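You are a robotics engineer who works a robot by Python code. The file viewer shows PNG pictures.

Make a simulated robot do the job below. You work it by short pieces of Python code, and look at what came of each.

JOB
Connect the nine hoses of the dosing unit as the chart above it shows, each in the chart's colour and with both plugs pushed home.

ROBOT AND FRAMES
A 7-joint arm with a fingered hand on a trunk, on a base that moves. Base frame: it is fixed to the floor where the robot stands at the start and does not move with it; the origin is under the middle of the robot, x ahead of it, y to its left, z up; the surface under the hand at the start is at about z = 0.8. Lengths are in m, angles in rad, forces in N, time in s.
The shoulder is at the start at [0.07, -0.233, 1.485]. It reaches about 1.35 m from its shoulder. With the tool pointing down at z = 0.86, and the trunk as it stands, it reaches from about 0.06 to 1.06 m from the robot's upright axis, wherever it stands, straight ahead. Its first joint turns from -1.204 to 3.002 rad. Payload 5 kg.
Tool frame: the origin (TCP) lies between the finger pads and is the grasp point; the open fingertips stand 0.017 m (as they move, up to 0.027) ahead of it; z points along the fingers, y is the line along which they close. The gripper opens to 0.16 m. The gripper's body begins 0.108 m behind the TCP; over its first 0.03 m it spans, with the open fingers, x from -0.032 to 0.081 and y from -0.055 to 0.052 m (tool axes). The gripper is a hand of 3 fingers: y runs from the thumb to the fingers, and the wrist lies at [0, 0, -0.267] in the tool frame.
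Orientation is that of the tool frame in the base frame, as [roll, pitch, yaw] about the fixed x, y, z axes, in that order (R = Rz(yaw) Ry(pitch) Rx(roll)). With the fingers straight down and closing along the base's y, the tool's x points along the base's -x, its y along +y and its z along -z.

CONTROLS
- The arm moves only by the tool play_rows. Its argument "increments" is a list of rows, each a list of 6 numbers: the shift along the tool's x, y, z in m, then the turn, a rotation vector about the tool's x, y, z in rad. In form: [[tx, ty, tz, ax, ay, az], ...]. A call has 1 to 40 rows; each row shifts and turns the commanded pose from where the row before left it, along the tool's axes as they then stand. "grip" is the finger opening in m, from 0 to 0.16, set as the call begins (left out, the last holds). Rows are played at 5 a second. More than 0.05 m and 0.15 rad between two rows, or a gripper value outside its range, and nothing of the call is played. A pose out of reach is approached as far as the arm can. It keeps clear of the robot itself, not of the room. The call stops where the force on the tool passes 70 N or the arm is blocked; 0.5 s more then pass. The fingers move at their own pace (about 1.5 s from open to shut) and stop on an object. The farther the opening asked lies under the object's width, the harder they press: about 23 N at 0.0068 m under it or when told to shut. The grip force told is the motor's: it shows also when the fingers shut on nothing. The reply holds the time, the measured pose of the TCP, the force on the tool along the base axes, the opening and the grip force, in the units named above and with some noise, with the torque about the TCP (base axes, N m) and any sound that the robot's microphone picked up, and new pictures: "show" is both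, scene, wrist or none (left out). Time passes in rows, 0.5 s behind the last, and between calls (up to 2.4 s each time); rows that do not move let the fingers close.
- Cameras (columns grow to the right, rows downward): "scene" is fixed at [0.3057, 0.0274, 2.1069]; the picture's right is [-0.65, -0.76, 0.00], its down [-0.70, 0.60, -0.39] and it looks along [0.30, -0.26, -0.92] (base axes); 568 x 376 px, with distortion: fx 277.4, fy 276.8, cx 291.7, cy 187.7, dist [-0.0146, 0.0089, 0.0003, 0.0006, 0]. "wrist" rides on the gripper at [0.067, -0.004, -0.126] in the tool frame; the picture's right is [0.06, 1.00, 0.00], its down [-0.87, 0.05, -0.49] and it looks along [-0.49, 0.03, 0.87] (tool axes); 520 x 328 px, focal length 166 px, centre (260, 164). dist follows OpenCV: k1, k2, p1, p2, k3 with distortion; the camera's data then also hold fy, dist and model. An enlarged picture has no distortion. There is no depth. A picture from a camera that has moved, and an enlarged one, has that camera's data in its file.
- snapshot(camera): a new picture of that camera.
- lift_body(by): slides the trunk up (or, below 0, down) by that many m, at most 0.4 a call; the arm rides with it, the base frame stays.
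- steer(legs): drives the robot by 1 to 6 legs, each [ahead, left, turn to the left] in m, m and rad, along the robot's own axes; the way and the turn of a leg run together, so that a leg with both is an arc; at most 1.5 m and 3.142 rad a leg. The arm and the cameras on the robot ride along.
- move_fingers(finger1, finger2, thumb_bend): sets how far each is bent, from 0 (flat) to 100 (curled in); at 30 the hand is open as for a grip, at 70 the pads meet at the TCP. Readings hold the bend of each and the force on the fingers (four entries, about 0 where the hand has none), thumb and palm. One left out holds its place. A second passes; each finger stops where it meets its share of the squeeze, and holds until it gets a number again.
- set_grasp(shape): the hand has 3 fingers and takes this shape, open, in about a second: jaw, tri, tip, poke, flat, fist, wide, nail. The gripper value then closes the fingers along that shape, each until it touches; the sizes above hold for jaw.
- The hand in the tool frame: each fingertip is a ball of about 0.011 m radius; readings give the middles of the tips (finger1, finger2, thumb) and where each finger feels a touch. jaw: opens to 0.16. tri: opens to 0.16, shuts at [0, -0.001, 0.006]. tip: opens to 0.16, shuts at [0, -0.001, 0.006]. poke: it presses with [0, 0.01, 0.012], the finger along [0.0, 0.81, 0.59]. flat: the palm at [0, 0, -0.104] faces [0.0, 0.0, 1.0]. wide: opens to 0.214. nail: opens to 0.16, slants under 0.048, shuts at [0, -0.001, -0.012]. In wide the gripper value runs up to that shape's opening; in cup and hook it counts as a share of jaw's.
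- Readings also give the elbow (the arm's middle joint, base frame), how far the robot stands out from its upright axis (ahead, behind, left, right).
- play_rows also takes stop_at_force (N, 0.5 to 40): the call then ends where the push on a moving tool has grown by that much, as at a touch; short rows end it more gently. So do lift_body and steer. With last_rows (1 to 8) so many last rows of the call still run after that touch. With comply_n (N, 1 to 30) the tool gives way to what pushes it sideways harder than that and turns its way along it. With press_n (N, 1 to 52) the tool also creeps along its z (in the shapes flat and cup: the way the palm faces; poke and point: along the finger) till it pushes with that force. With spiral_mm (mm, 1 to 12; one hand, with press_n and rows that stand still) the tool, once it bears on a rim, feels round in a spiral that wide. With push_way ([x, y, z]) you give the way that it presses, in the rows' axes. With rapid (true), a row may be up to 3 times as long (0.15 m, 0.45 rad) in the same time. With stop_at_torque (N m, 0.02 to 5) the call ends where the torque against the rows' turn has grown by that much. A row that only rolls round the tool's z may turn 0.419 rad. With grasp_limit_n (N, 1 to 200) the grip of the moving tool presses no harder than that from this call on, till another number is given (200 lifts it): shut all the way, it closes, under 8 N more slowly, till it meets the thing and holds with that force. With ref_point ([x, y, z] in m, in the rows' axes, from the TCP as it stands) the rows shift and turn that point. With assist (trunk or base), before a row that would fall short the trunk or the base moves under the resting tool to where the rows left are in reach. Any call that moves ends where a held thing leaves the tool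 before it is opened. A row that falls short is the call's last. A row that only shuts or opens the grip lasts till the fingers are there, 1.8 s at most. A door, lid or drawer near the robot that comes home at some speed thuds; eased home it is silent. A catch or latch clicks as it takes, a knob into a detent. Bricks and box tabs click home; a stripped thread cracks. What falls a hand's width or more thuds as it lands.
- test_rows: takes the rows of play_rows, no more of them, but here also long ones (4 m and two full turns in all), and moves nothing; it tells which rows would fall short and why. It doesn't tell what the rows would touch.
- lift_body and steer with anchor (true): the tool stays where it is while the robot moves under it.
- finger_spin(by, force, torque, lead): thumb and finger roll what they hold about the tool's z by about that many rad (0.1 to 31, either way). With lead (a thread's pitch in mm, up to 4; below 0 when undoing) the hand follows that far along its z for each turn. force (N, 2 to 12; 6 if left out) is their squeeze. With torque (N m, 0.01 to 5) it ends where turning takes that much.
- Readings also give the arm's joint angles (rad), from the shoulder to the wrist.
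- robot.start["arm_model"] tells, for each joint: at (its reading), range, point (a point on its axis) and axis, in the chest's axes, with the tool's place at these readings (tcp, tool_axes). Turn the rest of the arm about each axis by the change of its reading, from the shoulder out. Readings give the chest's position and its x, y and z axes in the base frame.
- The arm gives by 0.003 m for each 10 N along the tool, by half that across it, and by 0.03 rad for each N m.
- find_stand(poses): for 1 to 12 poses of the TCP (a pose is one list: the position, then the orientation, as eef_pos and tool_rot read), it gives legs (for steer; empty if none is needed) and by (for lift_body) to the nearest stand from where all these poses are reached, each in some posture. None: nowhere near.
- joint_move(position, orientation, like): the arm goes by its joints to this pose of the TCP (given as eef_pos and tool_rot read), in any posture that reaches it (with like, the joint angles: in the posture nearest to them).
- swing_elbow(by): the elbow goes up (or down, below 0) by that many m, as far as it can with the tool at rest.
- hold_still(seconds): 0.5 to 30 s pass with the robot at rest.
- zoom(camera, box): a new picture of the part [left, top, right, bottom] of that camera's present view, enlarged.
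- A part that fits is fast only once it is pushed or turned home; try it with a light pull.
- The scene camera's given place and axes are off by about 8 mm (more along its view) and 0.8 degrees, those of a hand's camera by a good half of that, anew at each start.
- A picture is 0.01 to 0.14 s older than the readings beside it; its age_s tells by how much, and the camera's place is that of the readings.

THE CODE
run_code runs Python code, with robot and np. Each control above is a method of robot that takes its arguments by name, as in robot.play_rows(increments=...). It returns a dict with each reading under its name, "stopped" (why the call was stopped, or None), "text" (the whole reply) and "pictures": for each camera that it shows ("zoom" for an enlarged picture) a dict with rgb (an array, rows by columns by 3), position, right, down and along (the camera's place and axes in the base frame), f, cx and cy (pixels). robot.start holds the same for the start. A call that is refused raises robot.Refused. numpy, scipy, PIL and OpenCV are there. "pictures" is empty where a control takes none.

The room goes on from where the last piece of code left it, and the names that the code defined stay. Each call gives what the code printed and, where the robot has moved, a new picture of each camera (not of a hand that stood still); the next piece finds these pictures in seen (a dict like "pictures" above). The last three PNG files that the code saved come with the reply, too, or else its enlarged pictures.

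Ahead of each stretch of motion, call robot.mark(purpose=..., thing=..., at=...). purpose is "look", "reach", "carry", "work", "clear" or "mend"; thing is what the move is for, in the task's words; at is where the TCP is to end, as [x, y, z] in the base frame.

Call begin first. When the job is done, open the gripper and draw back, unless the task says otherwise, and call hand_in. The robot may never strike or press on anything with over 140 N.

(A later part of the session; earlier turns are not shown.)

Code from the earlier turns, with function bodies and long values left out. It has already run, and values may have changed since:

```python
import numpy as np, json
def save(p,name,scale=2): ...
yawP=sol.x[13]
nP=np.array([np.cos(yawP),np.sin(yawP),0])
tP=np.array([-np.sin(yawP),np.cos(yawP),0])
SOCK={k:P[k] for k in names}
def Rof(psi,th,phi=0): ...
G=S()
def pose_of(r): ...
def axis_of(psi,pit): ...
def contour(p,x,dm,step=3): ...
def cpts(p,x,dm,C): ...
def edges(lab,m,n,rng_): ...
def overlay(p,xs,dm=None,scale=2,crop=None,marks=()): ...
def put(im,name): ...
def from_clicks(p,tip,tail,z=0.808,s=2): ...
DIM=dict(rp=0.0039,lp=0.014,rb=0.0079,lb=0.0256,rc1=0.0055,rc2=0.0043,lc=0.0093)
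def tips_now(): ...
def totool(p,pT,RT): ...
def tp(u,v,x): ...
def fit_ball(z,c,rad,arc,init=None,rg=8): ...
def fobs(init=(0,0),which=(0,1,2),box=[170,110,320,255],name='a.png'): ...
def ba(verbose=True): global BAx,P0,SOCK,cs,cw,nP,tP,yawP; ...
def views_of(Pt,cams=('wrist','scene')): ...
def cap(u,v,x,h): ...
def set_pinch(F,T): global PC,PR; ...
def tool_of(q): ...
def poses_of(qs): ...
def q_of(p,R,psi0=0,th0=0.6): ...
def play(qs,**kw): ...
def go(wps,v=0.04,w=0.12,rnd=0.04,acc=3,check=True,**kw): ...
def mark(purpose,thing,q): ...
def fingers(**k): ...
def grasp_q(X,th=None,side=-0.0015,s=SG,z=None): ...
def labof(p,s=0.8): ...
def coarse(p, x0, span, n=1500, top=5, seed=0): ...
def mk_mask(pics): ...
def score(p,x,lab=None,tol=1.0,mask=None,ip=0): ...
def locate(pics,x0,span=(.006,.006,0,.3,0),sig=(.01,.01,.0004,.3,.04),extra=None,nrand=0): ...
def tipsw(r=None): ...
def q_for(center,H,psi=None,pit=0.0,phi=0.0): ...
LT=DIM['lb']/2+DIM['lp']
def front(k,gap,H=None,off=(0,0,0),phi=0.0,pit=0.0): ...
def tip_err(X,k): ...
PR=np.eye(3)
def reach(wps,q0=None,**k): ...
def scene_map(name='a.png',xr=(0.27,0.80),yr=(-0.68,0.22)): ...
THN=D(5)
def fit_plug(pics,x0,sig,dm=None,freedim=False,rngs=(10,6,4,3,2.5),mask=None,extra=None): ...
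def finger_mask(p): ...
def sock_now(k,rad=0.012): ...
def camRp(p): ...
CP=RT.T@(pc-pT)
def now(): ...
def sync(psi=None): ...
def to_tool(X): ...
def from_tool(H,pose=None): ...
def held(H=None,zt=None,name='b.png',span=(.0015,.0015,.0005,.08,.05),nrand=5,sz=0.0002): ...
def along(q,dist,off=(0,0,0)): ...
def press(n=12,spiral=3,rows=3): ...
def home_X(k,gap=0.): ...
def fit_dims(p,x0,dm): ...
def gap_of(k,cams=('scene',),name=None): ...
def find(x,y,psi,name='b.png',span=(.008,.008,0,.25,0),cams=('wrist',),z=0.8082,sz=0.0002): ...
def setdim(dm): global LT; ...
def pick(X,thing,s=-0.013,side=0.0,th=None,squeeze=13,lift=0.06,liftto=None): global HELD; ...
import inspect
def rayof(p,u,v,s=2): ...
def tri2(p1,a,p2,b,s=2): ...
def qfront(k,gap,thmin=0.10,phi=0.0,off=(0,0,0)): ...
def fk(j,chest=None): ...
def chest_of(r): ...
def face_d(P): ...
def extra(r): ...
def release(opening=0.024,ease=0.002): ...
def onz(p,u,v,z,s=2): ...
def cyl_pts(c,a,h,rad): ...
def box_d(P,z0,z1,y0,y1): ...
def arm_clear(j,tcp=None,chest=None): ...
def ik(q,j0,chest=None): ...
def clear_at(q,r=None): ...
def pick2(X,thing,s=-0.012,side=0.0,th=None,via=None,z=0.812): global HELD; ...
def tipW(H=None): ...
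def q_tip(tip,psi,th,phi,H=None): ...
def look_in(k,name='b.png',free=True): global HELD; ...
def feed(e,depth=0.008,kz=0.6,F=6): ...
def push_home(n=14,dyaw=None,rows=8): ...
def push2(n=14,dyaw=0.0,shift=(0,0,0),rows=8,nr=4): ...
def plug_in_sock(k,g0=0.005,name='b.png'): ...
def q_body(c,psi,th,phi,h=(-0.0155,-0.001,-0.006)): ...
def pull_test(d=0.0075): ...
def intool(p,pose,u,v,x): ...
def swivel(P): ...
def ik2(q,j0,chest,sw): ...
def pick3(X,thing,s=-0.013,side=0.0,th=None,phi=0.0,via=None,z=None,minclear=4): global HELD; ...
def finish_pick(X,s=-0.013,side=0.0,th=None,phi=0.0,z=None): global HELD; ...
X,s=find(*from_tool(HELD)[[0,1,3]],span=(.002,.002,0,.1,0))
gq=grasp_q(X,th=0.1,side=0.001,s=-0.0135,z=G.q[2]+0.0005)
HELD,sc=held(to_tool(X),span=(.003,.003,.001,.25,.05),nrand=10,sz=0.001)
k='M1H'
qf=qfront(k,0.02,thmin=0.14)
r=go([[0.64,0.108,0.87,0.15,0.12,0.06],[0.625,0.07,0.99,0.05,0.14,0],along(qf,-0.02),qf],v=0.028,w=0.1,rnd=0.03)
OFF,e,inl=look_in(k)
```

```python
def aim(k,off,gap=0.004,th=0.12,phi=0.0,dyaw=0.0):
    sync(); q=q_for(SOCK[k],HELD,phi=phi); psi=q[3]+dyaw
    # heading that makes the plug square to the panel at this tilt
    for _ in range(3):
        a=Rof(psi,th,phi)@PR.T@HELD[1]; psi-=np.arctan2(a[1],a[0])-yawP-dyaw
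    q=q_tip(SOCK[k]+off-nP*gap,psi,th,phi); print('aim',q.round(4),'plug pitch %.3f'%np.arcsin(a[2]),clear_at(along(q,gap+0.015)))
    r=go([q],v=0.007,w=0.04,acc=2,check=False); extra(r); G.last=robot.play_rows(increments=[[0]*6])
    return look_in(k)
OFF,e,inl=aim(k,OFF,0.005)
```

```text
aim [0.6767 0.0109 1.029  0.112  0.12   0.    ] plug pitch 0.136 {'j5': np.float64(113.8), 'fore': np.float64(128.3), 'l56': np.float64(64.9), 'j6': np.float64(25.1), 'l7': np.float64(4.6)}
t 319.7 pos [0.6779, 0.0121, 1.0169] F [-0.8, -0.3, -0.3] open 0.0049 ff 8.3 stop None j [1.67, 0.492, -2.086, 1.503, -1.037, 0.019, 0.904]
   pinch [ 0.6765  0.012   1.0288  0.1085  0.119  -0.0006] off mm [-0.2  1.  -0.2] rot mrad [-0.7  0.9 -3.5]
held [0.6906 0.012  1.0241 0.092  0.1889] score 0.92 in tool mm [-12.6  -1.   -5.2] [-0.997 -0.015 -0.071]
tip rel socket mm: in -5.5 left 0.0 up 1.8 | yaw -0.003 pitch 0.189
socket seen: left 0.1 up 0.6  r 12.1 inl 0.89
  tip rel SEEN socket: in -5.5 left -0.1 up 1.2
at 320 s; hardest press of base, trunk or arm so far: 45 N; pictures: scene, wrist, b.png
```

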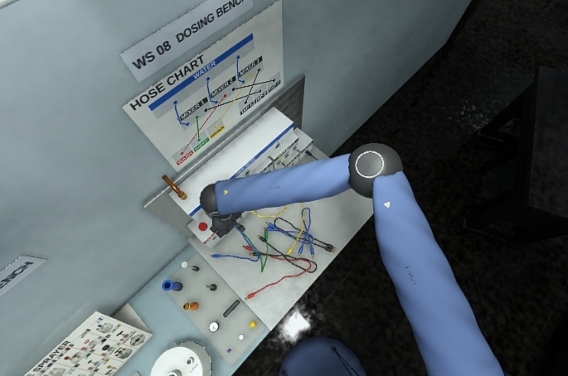

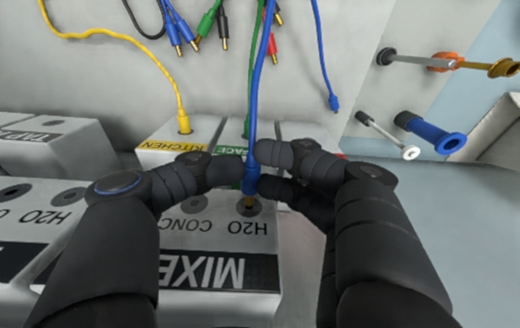

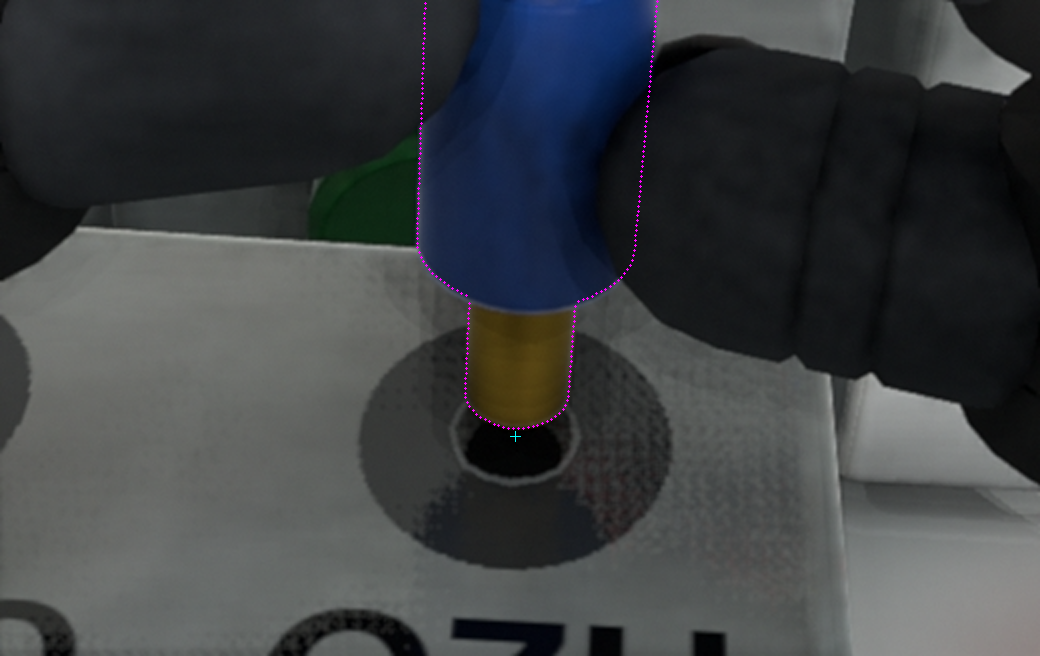

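```python
def enter(k,off,e,d1=0.0025,kz=0.7):
    sync(); t0=tipW(); c=-(e@tP)*tP-np.array([0,0,e[2]*kz]); d=-(e@nP)
    ss=[min(d*0.4,0.002),d-0.0005,d+d1*0.5,d+d1]
    qs=[q_tip(t0+c+nP*s,*G.q[3:]) for s in ss]
    r=play(np.array(qs),stop_at_force=7); extra(r); G.last=robot.play_rows(increments=[[0]*6]); sync(); dd=tipW()-t0
    print('entered: tip in %.1f left %.1f up %.1f'%((dd@nP-d)*1000,(dd+e)@tP*1000,(dd+e)[2]*1000),G.last['wrist_force']); return dd@nP-d
def level(k,off,adv=0.003,over=0.0003):
    sync(); c=G.p+G.R@HELD[0]; dv=(SOCK[k]+off)-c; sh=(dv@tP)*tP+np.array([0,0,dv[2]+over]); print('level shift',(sh*1000).round(1))
    qs=[G.q+np.r_[sh*f+nP*adv*g,0,0,0] for f,g in((.3,.1),(.6,.3),(.85,.6),(1,1))]
    r=play(np.array(qs),stop_at_force=14); extra(r); tipsw(); sync(); c=G.p+G.R@HELD[0]; dv=(SOCK[k]+off)-c
    rest=(dv@tP)*tP+np.array([0,0,dv[2]+over]); print('rest',(rest*1000).round(1),'tip in %.1f'%((LT-dv@nP)*1000)); return rest
mark('work','blue hose plug into MIXER 1 H2O',along(G.q,0.019))
din=enter(k,OFF,e)
if din>0.0005:
    rest=level(k,OFF)
Xp,g=plug_in_sock(k,0.008)
```

```text
t 321.3 pos [0.6869, 0.012, 1.0161] F [-2.1, -0.3, 0.5] open 0.0049 ff 10.4 stop None j [1.667, 0.485, -2.084, 1.482, -1.035, 0.024, 0.895]
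   pinch [ 0.6855  0.0119  1.028   0.1085  0.119  -0.0006] off mm [ 0.3 -0.6 -0.5] rot mrad [-2.5 -1.1  1.3]
entered: tip in -0.1 left 0.1 up 0.8 [-2.4, 0.3, 1.1]
M1H gap 13.4 mm yaw 0.000 pitch 0.089 score 0.83 in tool [-13.   -0.9  -6.3] [-0.999 -0.013  0.03 ]
at 322 s; hardest press of base, trunk or arm so far: 45 N; pictures: scene, wrist, b.png
```

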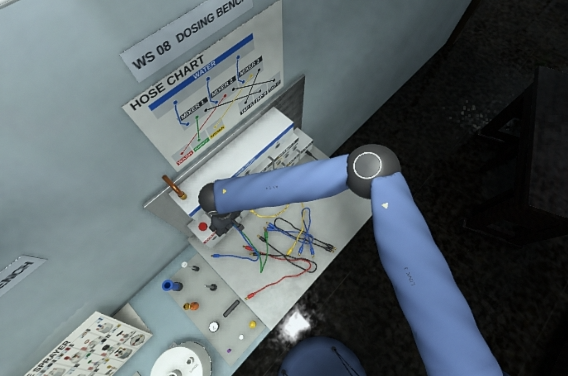

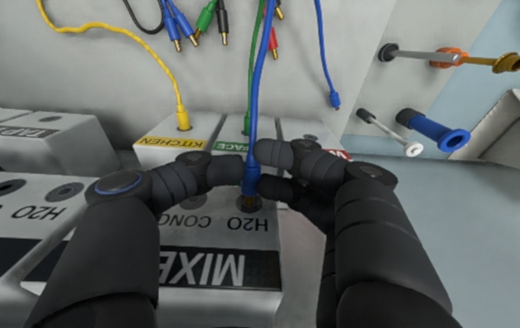

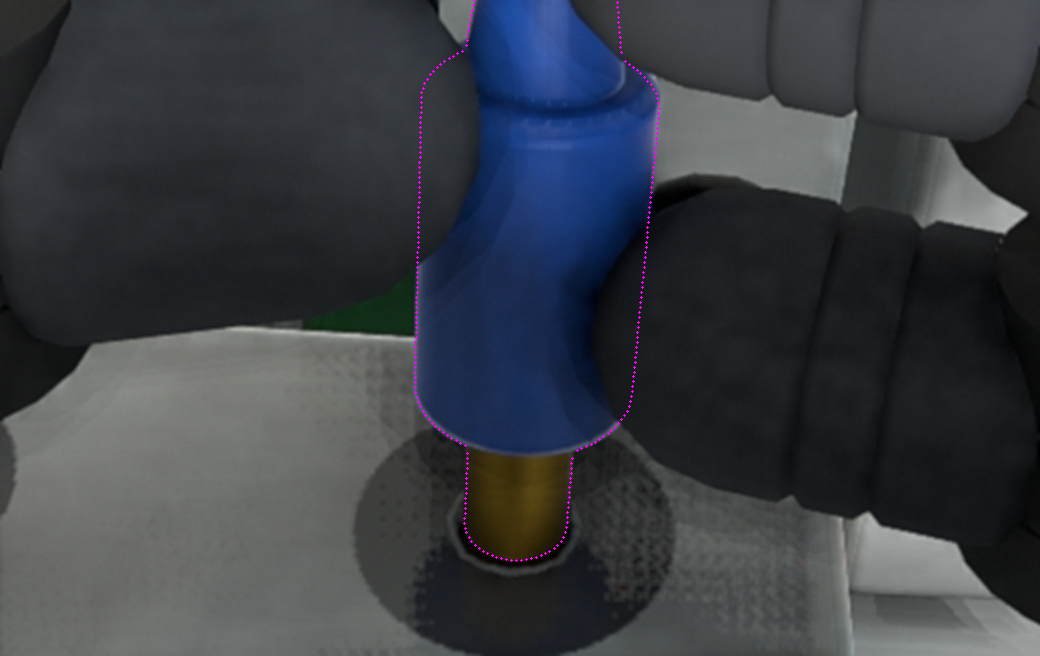

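```python
print(G.last['eef_pos'],G.last['wrist_force'],G.last['time']); sync(); print(G.p,G.q,HELD,LT,DIM)
r=robot.hold_still(seconds=0.5); print(r['eef_pos'],r['mean force'],r['moment'])
```

```text
[0.6869, 0.0119, 1.016] [-2.4, 0.3, 1.1] 321.8
[0.684  0.0124 1.017 ] [ 0.6826  0.0122  1.0289  0.1083  0.1191 -0.0001] (array([-0.0126, -0.001 , -0.0052]), array([-0.9974, -0.0146, -0.0707])) 0.0268 {'rp': 0.0039, 'lp': 0.014, 'rb': 0.0079, 'lb': 0.0256, 'rc1': 0.0055, 'rc2': 0.0043, 'lc': 0.0093}
[0.687, 0.0119, 1.016] [-2.83, 0.12, 0.2] [0.03, -0.06, -0.02]
at 322 s; hardest press of base, trunk or arm so far: 45 N; pictures: scene, wrist
```

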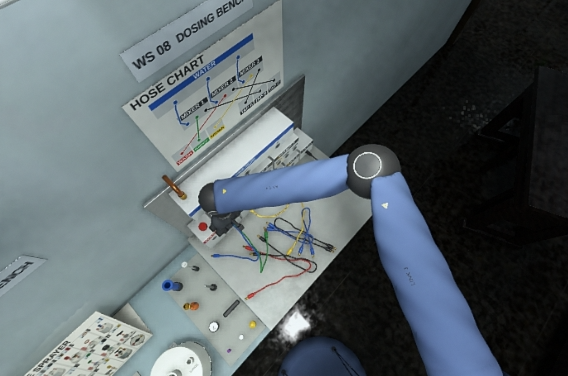

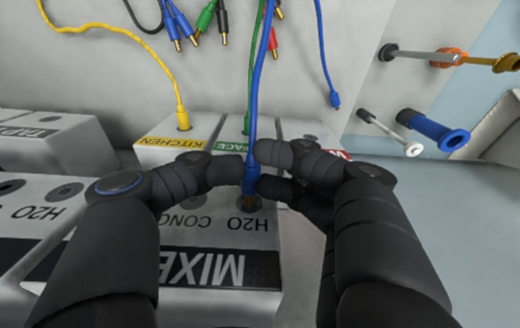

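```python
for i in range(3):
    s_=robot.snapshot(camera='wrist'); p=s_['pictures']['wrist']; print(list(s_.keys()),p['position'],now()[0].round(4),s_.get('eef_pos'),s_.get('time'))
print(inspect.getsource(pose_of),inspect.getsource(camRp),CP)
pT,RT=pose_of(r); print(pT+RT@CP)
print(seen['wrist']['position'])
```

```text
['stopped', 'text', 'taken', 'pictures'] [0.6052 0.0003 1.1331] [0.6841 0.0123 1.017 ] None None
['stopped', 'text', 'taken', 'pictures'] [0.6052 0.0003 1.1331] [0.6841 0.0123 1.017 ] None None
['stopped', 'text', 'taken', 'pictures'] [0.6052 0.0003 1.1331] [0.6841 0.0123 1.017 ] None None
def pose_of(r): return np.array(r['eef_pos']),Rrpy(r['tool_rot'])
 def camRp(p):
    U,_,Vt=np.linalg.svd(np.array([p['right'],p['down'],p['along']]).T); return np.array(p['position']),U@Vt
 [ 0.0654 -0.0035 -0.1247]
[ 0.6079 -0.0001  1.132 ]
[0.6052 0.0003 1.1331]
at 322 s; hardest press of base, trunk or arm so far: 45 N; pictures: none, as the robot has not moved
```

```python
Q,inl,p=sock_now('M1H'); Q2,inl2,p2=sock_now('M1C')
print(r['text'])
P,A,T=fk(r['joint angles'],chest_of(r)); print(P[7])
```

```text
socket seen: left 0.4 up 0.0  r 12.2 inl 0.82
socket seen: left 0.2 up 0.1  r 12.2 inl 0.56
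time: 322.3
eef_pos: [0.687, 0.0119, 1.016]
tool_rot: [3.141, 0.12, -3.035]
wrist_force: [-2.2, -0.8, 0.5]
mean force: [-2.83, 0.12, 0.2]
moment: [0.03, -0.06, -0.02]
opening: 0.004
finger_force: 12.0
shape: nail
bend: [74.0, 73.0, 59.0]
finger forces: [4.9, 6.0, 0.0, 0.0, 11.5, 0.1]
fingertips: [[0.0153, 0.0101, -0.01], [-0.015, 0.0138, -0.0123], [-0.0003, -0.0155, -0.0137]]
touch: [[0.0094, 0.0026, -0.0026], [-0.0134, 0.0066, -0.0068], [-0.0022, -0.0074, -0.0051]]
joint angles: [1.667, 0.485, -2.084, 1.482, -1.035, 0.024, 0.895]
elbow: [0.3752, -0.2722, 1.5631]
trunk travel left (down, up): [-0.922, 0.018]
robot x, y, heading: [-0.2045, 0.1974, -0.005]
stands out: [0.918, 0.28, 0.28, 0.572]
chest position: [-0.1941, 0.1918, 1.5294]
chest axes: [[1.0, -0.0061, -0.0052], [0.0061, 1.0, 0.0035], [0.0051, -0.0035, 1.0]]
hardest press of base, trunk or arm so far: 45 N
[0.6833 0.0167 1.0191]
at 322 s; hardest press of base, trunk or arm so far: 45 N; pictures: 998_zoom.png, 1000_zoom.png
```

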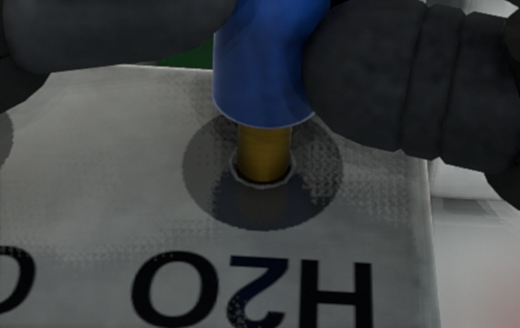

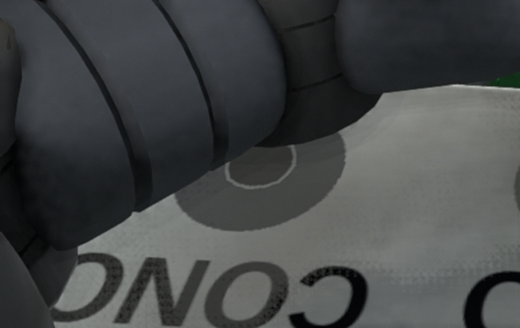

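```python
HELD=to_tool(Xp)
r=push2(12,shift=[0,0,0.003],rows=6,nr=5)
Xp,g=plug_in_sock(k,0.007)
```

```text
press went in 3.6 left -0.8 up 2.3 | stop: None None [0.01, -0.08, -0.03] [0.686 0.012 1.031 0.106 0.114 0.001]
  F [-10.8, -1.2, -1.0] forces [7.4, 4.3, 12.4] ff 12.1 tips [[0.0148, 0.0096, -0.0102], [-0.015, 0.0138, -0.0123], [-0.0003, -0.0155, -0.0137]] 
  world [[0.6714, 0.0203, 1.0255], [0.7001, 0.0275, 1.0311], [0.6886, -0.0032, 1.0307]] touch [[0.6771, 0.0144, 1.0195], [0.6997, 0.0204, 1.0259], [0.6904, 0.004, 1.0224]] t 323.8
M1H gap 8.4 mm yaw 0.008 pitch 0.117 score 0.84 in tool [-14.1  -1.1  -3.8] [-1.    -0.002 -0.003]
at 324 s; hardest press of base, trunk or arm so far: 45 N; pictures: scene, wrist, b.png
```

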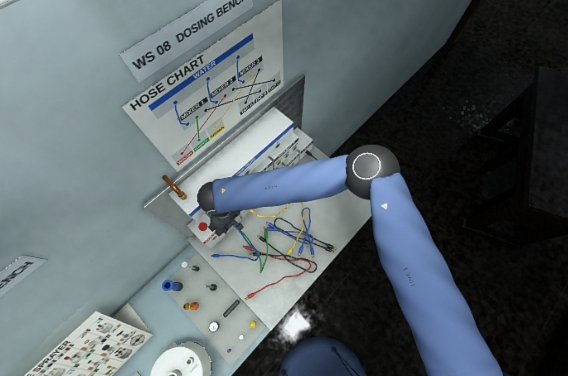

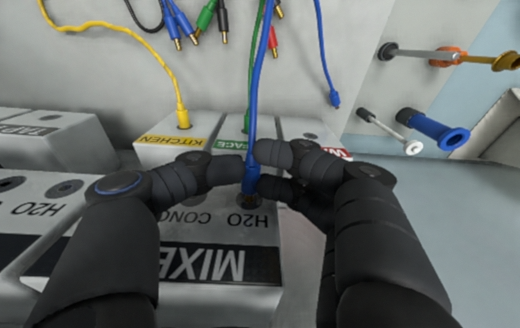

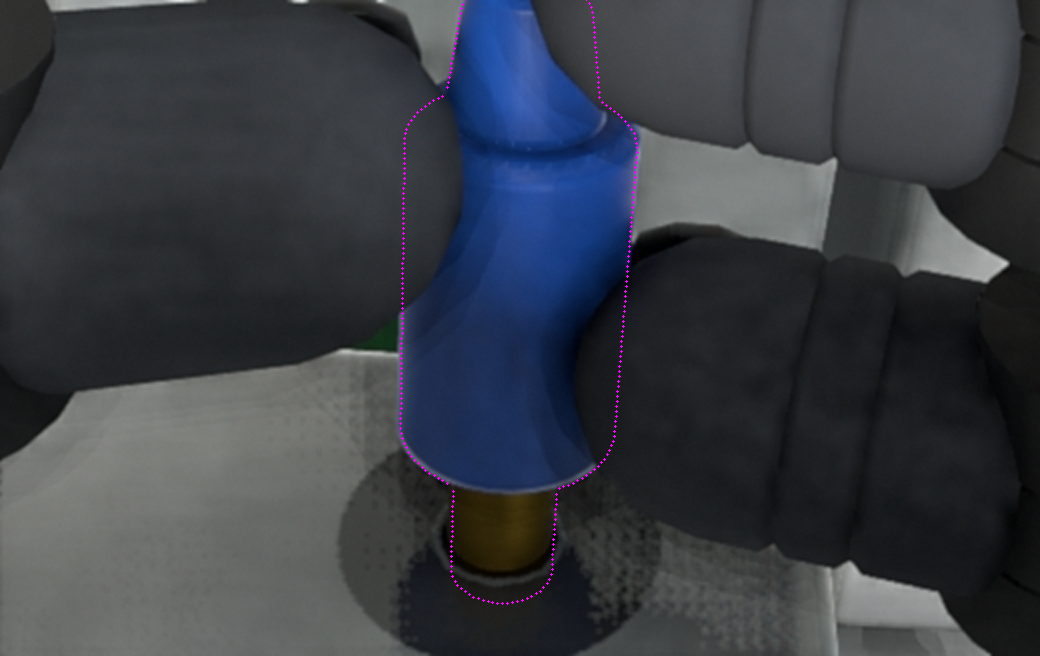

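```python
r=push2(19,shift=[0,0,0.002]+tP*0.0005,rows=10,nr=4)
Xp,g=plug_in_sock(k,0.003)
```

```text
press went in 3.6 left -0.7 up 3.4 | stop: None [-16.34, -2.37, 0.41] [0.01, -0.03, -0.03] [0.69  0.011 1.035 0.106 0.113 0.002]
  F [-18.1, -3.1, 1.4] forces [11.9, 5.2, 14.9] ff 12.1 tips [[0.0148, 0.0096, -0.0102], [-0.015, 0.0138, -0.0123], [-0.0003, -0.0155, -0.0137]] 
  world [[0.6765, 0.0212, 1.0287], [0.7053, 0.0284, 1.0343], [0.6936, -0.0023, 1.0339]] touch [[0.6812, 0.0151, 1.0234], [0.708, 0.0211, 1.0262], [0.6957, 0.0054, 1.0257]] t 326.0
M1H gap 5.8 mm yaw 0.023 pitch 0.031 score 0.85 in tool [-12.8  -1.3  -2.7] [-0.997  0.013  0.082]
at 326 s; hardest press of base, trunk or arm so far: 45 N; pictures: scene, wrist, b.png
```

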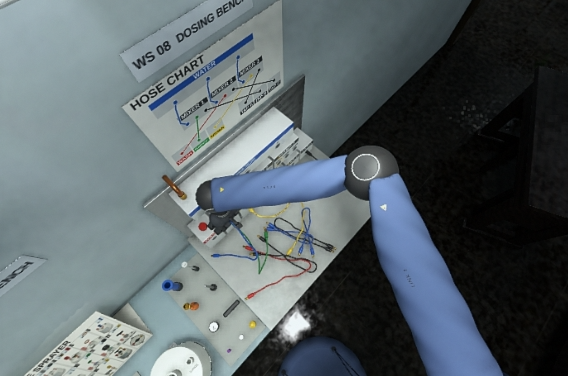

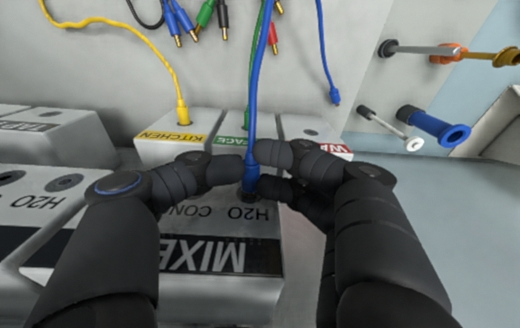

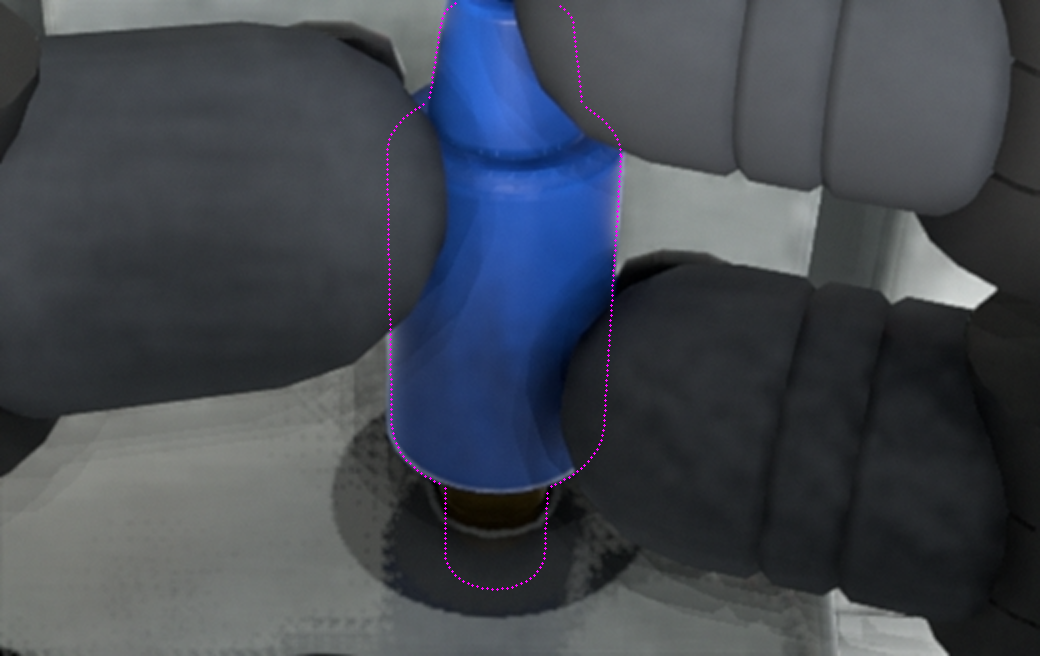

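```python
def loosen(back=0.005,op=0.018):
    sync(); v=G.R.T@(-nP*back/2)
    r=robot.play_rows(increments=[[*map(float,v),0,0,0]]*2+[[0]*6]*2,grip=op); G.last=r; extra(r); sync(); print(G.q.round(4))
def reseat(k,Xp,g,th=0.12,phi=0.0,dpsi=-0.02,h=(-0.0152,-0.001,-0.0068),lim=12):
    global HELD
    c=home_X(k,g)[:3]+tP*((Xp[:3]-SOCK[k])@tP)*0.5
    q=q_body(c,yawP+dpsi,th,phi,h); print(q.round(4),clear_at(along(q,g+0.002)))
    go([q],v=0.003,w=0.04,acc=1,check=False); sync(); d=q-G.q; print('left over',(d[:3]*1000).round(1))
    v=G.R.T@d[:3]*(np.linalg.norm(d[:3])>0.0008)
    r=robot.play_rows(increments=[[*map(float,v),0,0,0]]+[[0]*6]*6,grip=0.0,grasp_limit_n=lim); G.last=r; tipsw(); extra(r); sync()
    Xp,g=plug_in_sock(k,g); HELD=to_tool(Xp); return Xp,g
loosen()
Xp,g=plug_in_sock(k,g,name='a.png')
Xp,g=reseat(k,Xp,g)
```

```text
[0.69   0.0129 1.034  0.108  0.1174 0.0006]
M1H gap 6.0 mm yaw -0.007 pitch 0.144 score 0.88 in tool [-12.5  -1.8  -1.1] [-0.999 -0.019 -0.026]
[0.6879 0.0127 1.0307 0.0752 0.12   0.    ] {'j5': np.float64(114.8), 'fore': np.float64(129.0), 'l56': np.float64(66.2), 'j6': np.float64(26.7), 'l7': np.float64(5.3)}
t 327.9 pos [0.6923, 0.0119, 1.0178] F [0.1, -0.5, -0.2] open 0.0181 ff 0.0 stop None j [1.662, 0.48, -2.072, 1.463, -1.049, 0.03, 0.913]
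   pinch [0.6909 0.0118 1.0297 0.0779 0.116  0.0026] off mm [ 3.  -0.9 -1. ] rot mrad [2.3 4.2 2.7]
left over [-1.  -0.3 -0.1]
  F [-0.6, 0.0, 0.9] forces [1.9, 1.9, 7.3] ff 8.8 tips [[0.0156, 0.0097, -0.0119], [-0.0143, 0.0148, -0.0137], [0.0004, -0.0175, -0.0125]] 
  world [[0.6729, 0.0209, 1.0271], [0.7019, 0.0283, 1.0324], [0.69, -0.005, 1.0294]] touch [[0.6799, 0.0141, 1.0249], [0.7038, 0.0199, 1.0292], [0.6921, 0.0035, 1.0274]] t 329.8
M1H gap 6.0 mm yaw 0.027 pitch 0.063 score 0.93 in tool [-14.3  -1.2  -7.1] [-0.998  0.043  0.054]
at 330 s; hardest press of base, trunk or arm so far: 45 N; pictures: scene, wrist, a.png, b.png
```

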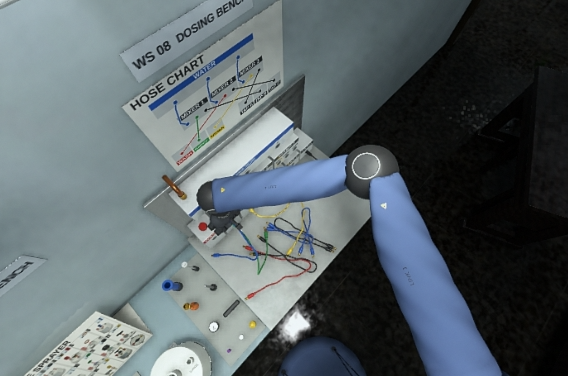

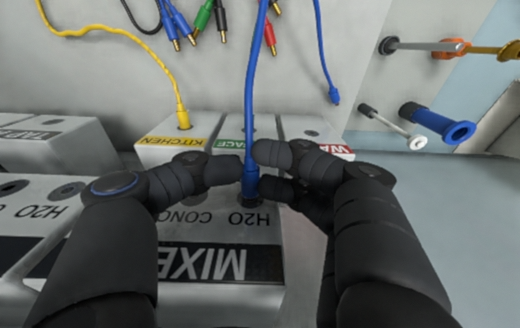

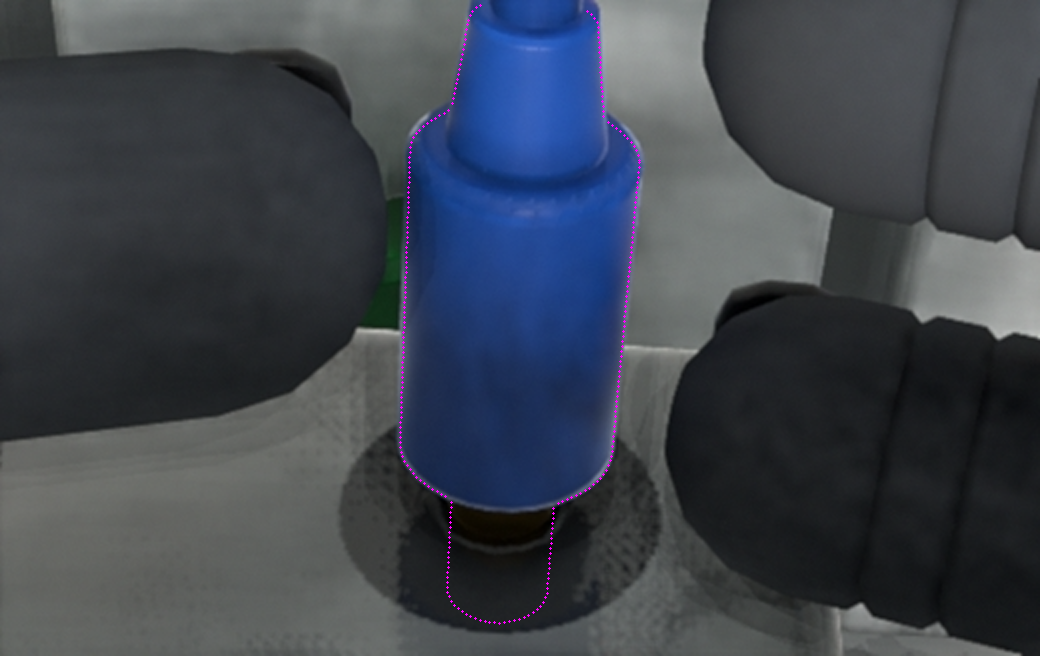

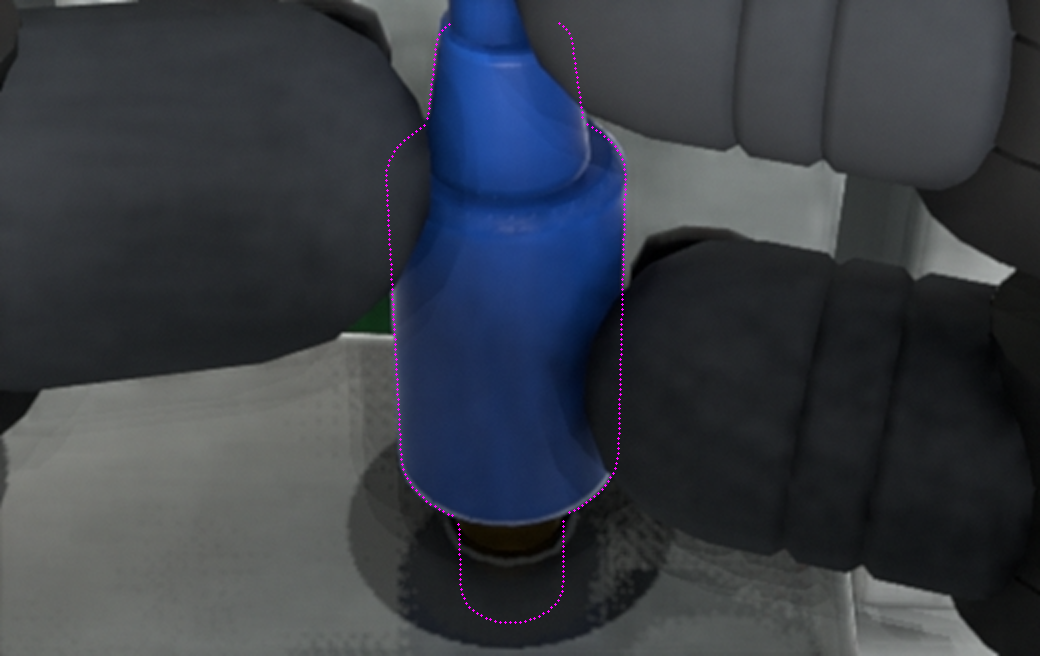

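```python
r=push2(20,rows=10,nr=4,shift=[0,0,0.0007])
Xp,g=plug_in_sock(k,0.002)
```

```text
press went in 2.1 left -0.3 up 1.7 | stop: None [-19.94, -2.07, 2.57] [0.03, -0.19, -0.06] [0.691 0.012 1.031 0.079 0.115 0.003]
  F [-19.5, -1.4, 3.0] forces [6.9, 5.1, 13.9] ff 12.2 tips [[0.0156, 0.0097, -0.0119], [-0.0151, 0.0138, -0.0126], [0.0004, -0.0168, -0.0127]] 
  world [[0.6758, 0.0194, 1.0273], [0.7058, 0.0259, 1.0316], [0.6928, -0.0058, 1.0298]] touch [[0.6811, 0.012, 1.0252], [0.7069, 0.0181, 1.0291], [0.6945, 0.0019, 1.0272]] t 331.9
M1H gap 3.8 mm yaw 0.036 pitch 0.061 score 0.81 in tool [-14.2  -1.   -5.7] [-0.997  0.053  0.054]
at 332 s; hardest press of base, trunk or arm so far: 45 N; pictures: scene, wrist, b.png
```

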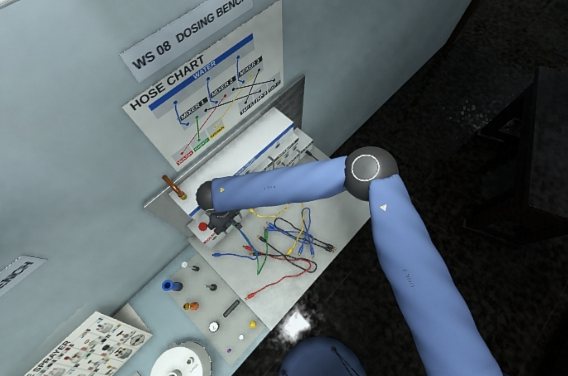

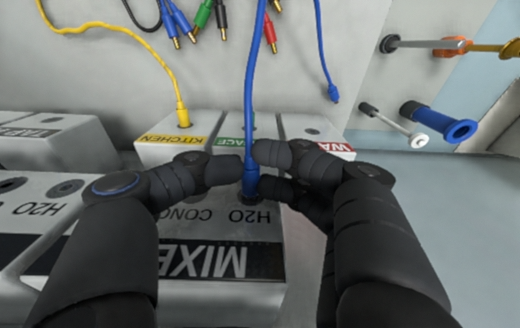

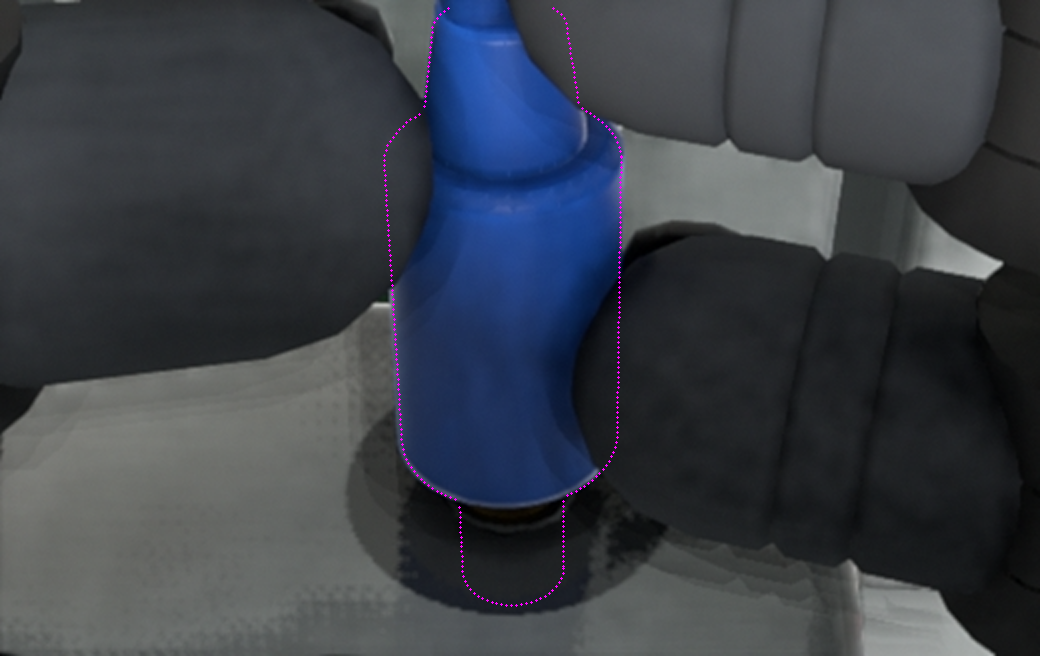

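```python
r=push2(26,rows=8,nr=4,shift=[0,0,0.0005])
Xp,g=plug_in_sock(k,0.002)
```

```text
press went in 3.6 left 0.8 up 0.1 | stop: None [-22.55, -1.88, 3.98] [-0.01, -0.18, -0.1] [0.694 0.013 1.031 0.08  0.114 0.003]
  F [-20.2, -2.0, 3.7] forces [9.4, 4.5, 13.9] ff 11.8 tips [[0.0156, 0.0097, -0.0119], [-0.0151, 0.0138, -0.0126], [0.0004, -0.0168, -0.0127]] 
  world [[0.6791, 0.0215, 1.0283], [0.7091, 0.028, 1.0326], [0.6962, -0.0037, 1.0308]] touch [[0.6821, 0.0145, 1.0255], [0.7116, 0.0208, 1.0292], [0.6958, 0.004, 1.0272]] t 333.9
M1H gap 3.1 mm yaw 0.031 pitch 0.075 score 0.93 in tool [-11.4  -1.4  -5.6] [-0.998  0.046  0.04 ]
at 334 s; hardest press of base, trunk or arm so far: 45 N; pictures: scene, wrist, b.png
```

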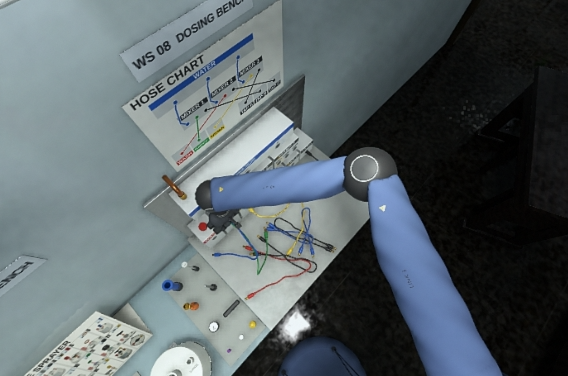

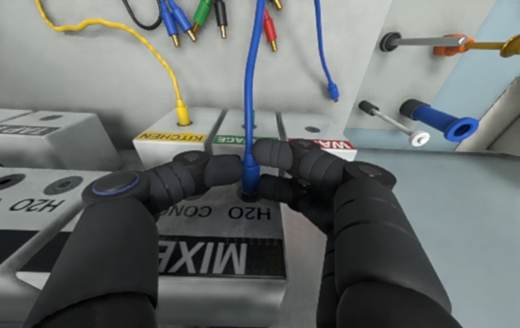

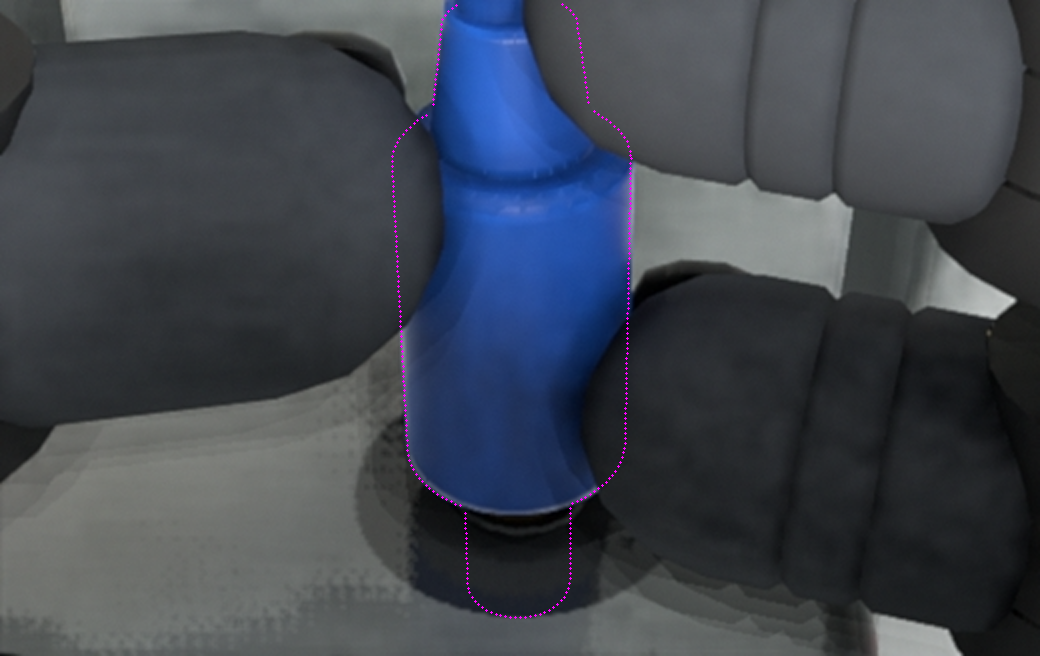

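```python
loosen(0.006)
Xp,g=plug_in_sock(k,g,name='a.png')
Xp,g=reseat(k,Xp,g,th=0.11,h=(-0.016,-0.001,-0.0112),lim=20)
```

```text
[0.6938 0.0135 1.0317 0.0827 0.1164 0.0022]
M1H gap 4.8 mm yaw 0.010 pitch 0.064 score 0.92 in tool [-10.3  -1.1  -5.7] [-0.998  0.023  0.053]
[0.6887 0.0131 1.0264 0.0752 0.11   0.    ] {'j5': np.float64(110.4), 'fore': np.float64(124.3), 'l56': np.float64(61.5), 'j6': np.float64(21.8), 'l7': np.float64(4.0)}
t 336.0 pos [0.691, 0.0128, 1.0131] F [-1.0, -0.6, 0.4] open 0.0187 ff 0.1 stop None j [1.651, 0.48, -2.065, 1.457, -1.051, 0.023, 0.915]
   pinch [0.6896 0.0127 1.025  0.0729 0.115  0.0026] off mm [ 0.9 -0.4 -1.3] rot mrad [ 2.9 -4.8 -2.4]
left over [-1.   0.6 -0.2]
  F [-1.0, -1.8, 0.1] forces [1.5, 7.2, 16.2] ff 20.2 tips [[0.015, 0.0059, -0.0112], [-0.0149, 0.0153, -0.0137], [0.0003, -0.018, -0.0127]] 
  world [[0.6727, 0.0174, 1.0208], [0.7014, 0.0288, 1.0268], [0.6888, -0.0054, 1.0239]] touch [[0.6807, 0.0138, 1.0236], [0.7035, 0.021, 1.0256], [0.6922, 0.0029, 1.0249]] t 337.9
M1H gap 4.3 mm yaw 0.023 pitch 0.005 score 0.88 in tool [-17.1  -1.5 -12.3] [-0.993  0.049  0.111]
at 338 s; hardest press of base, trunk or arm so far: 45 N; pictures: scene, wrist, a.png, b.png
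```

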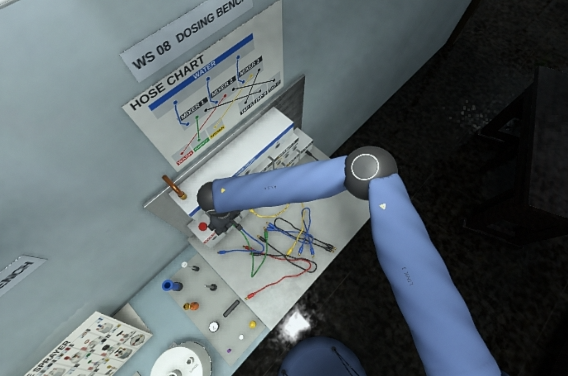

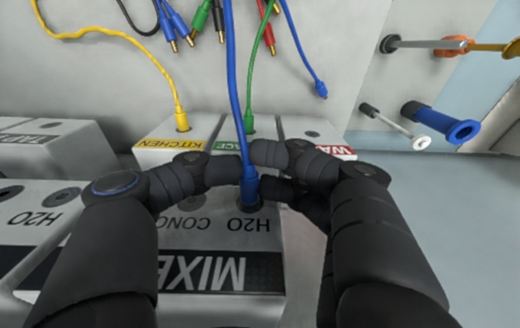

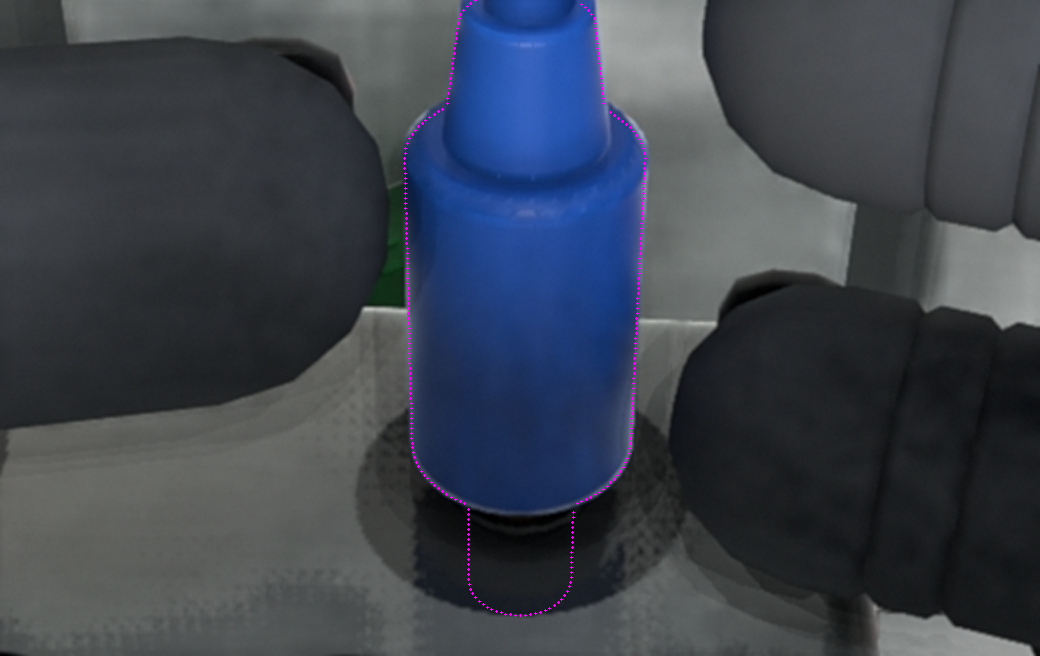

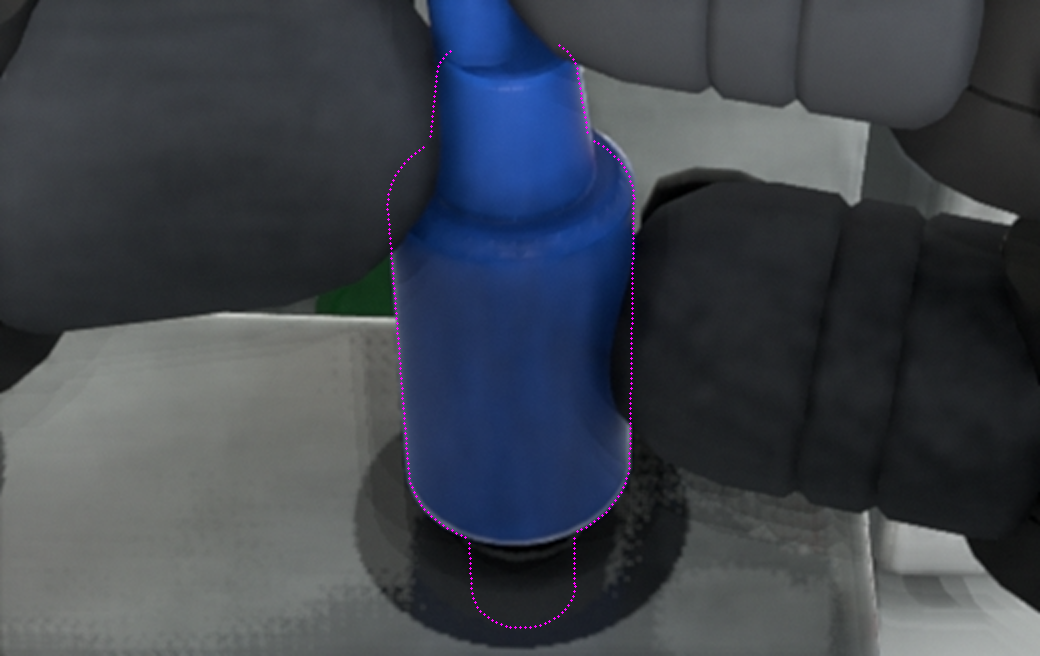

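```python
r=push2(22,rows=8,nr=4)
Xp,g=plug_in_sock(k,0.002)
```

```text
press went in 6.1 left -0.2 up -0.2 | stop: None [-14.17, -3.36, 0.95] [0.05, -0.28, -0.15] [ 0.694  0.014  1.025  0.065  0.114 -0.002]
   >> ['heard: snap']
  F [-21.6, -3.1, 1.7] forces [5.1, 9.7, 24.6] ff 19.8 tips [[0.015, 0.0059, -0.0112], [-0.0149, 0.0153, -0.0137], [0.0002, -0.0173, -0.0134]] 
  world [[0.6798, 0.0185, 1.0224], [0.7085, 0.0298, 1.0283], [0.6957, -0.0037, 1.0263]] touch [[0.6875, 0.0149, 1.0253], [0.7104, 0.0222, 1.0286], [0.699, 0.0034, 1.0262]] t 340.1
M1H gap -1.2 mm yaw 0.024 pitch 0.048 score 0.91 in tool [-16.4  -1.3 -12.1] [-0.996  0.054  0.066]
at 340 s; hardest press of base, trunk or arm so far: 45 N; pictures: scene, wrist, b.png
```

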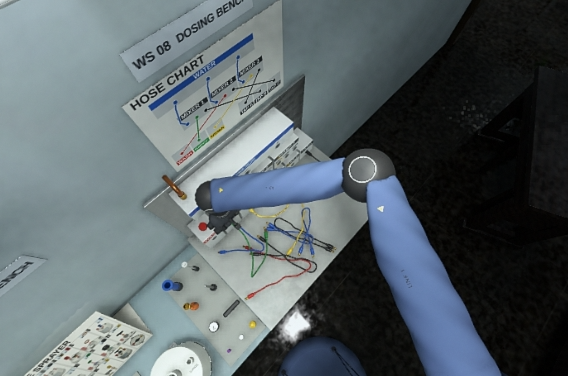

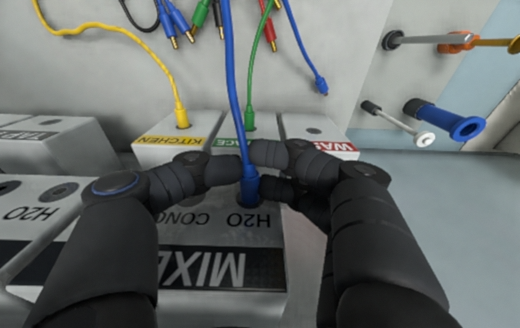

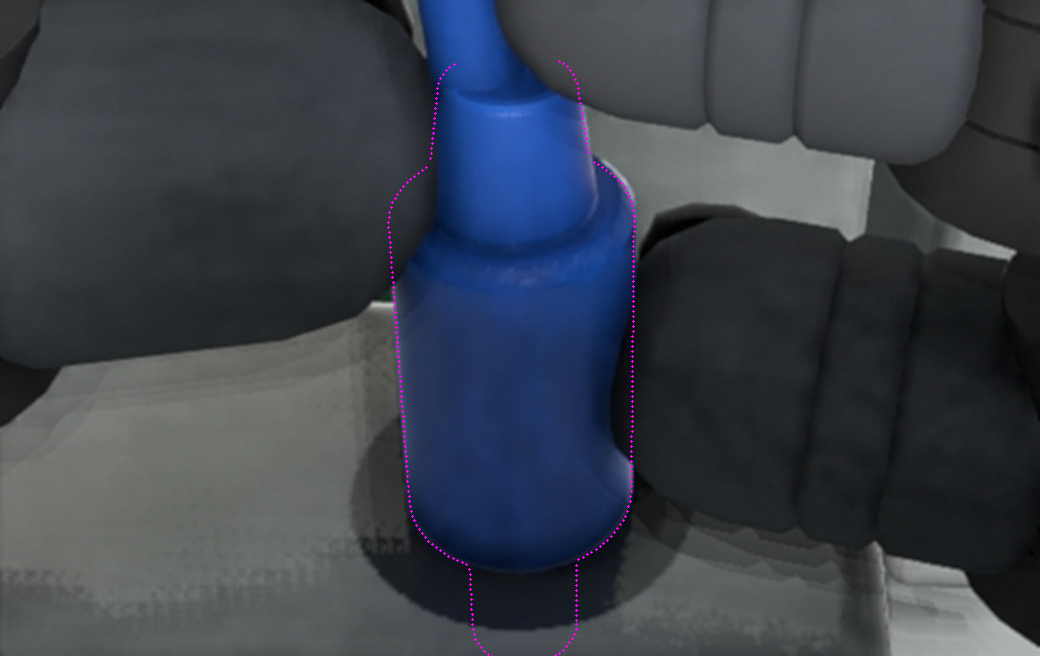

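```python
def pull_test(F=3.0):
    sync(); p0=G.p.copy(); R=G.R; f0=-np.array(G.last['wrist_force'])@nP; d=(f0+F)/2.1*0.001; v=R.T@(-nP*d/4)
    r=robot.play_rows(increments=[[*map(float,v),0,0,0]]*4+[[0]*6]*2); G.last=r; extra(r); sync()
    Fm=np.array(r.get('mean force',r['wrist_force'])); print('pull: hand moved %.1f mm, pull %.1f N'%((p0-G.p)@nP*1000,Fm@nP),Fm); return r
def release(opening=0.024):
    r=robot.play_rows(increments=[[0]*6],grip=opening); G.last=r; extra(r); sync()
pull_test()
mark('clear','blue hose plug',along(G.q,-0.04,off=[0,0,0.05]))
release(0.026); q0=G.q.copy()
r=go([along(q0,-0.012,off=[0,0,0.03]),along(q0,-0.035,off=[0,0.03,0.05]),[0.635,0.10,1.06,0.4,0.1,0]],v=0.03,rnd=0.02); extra(r)
robot.hold_still(seconds=0.5)
scene_map('a.png')
save(robot.snapshot(camera='wrist')['pictures']['wrist'],'c.png')
```

```text
pull: hand moved 2.9 mm, pull 7.0 N [ 7.24 -1.88  0.45]
t 345.4 pos [0.6336, 0.1006, 1.0445] F [0.3, 0.0, 1.1] open 0.0252 ff 0.0 stop None j [1.702, 0.426, -2.047, 1.614, -1.075, 0.014, 0.771]
   pinch [ 0.6324  0.1002  1.0564  0.4076  0.107  -0.0095] off mm [-2.5  0.1 -3.6] rot mrad [ -6.  -10.2   7.6]
at 346 s; hardest press of base, trunk or arm so far: 45 N; pictures: scene, wrist, a.png, c.png
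```

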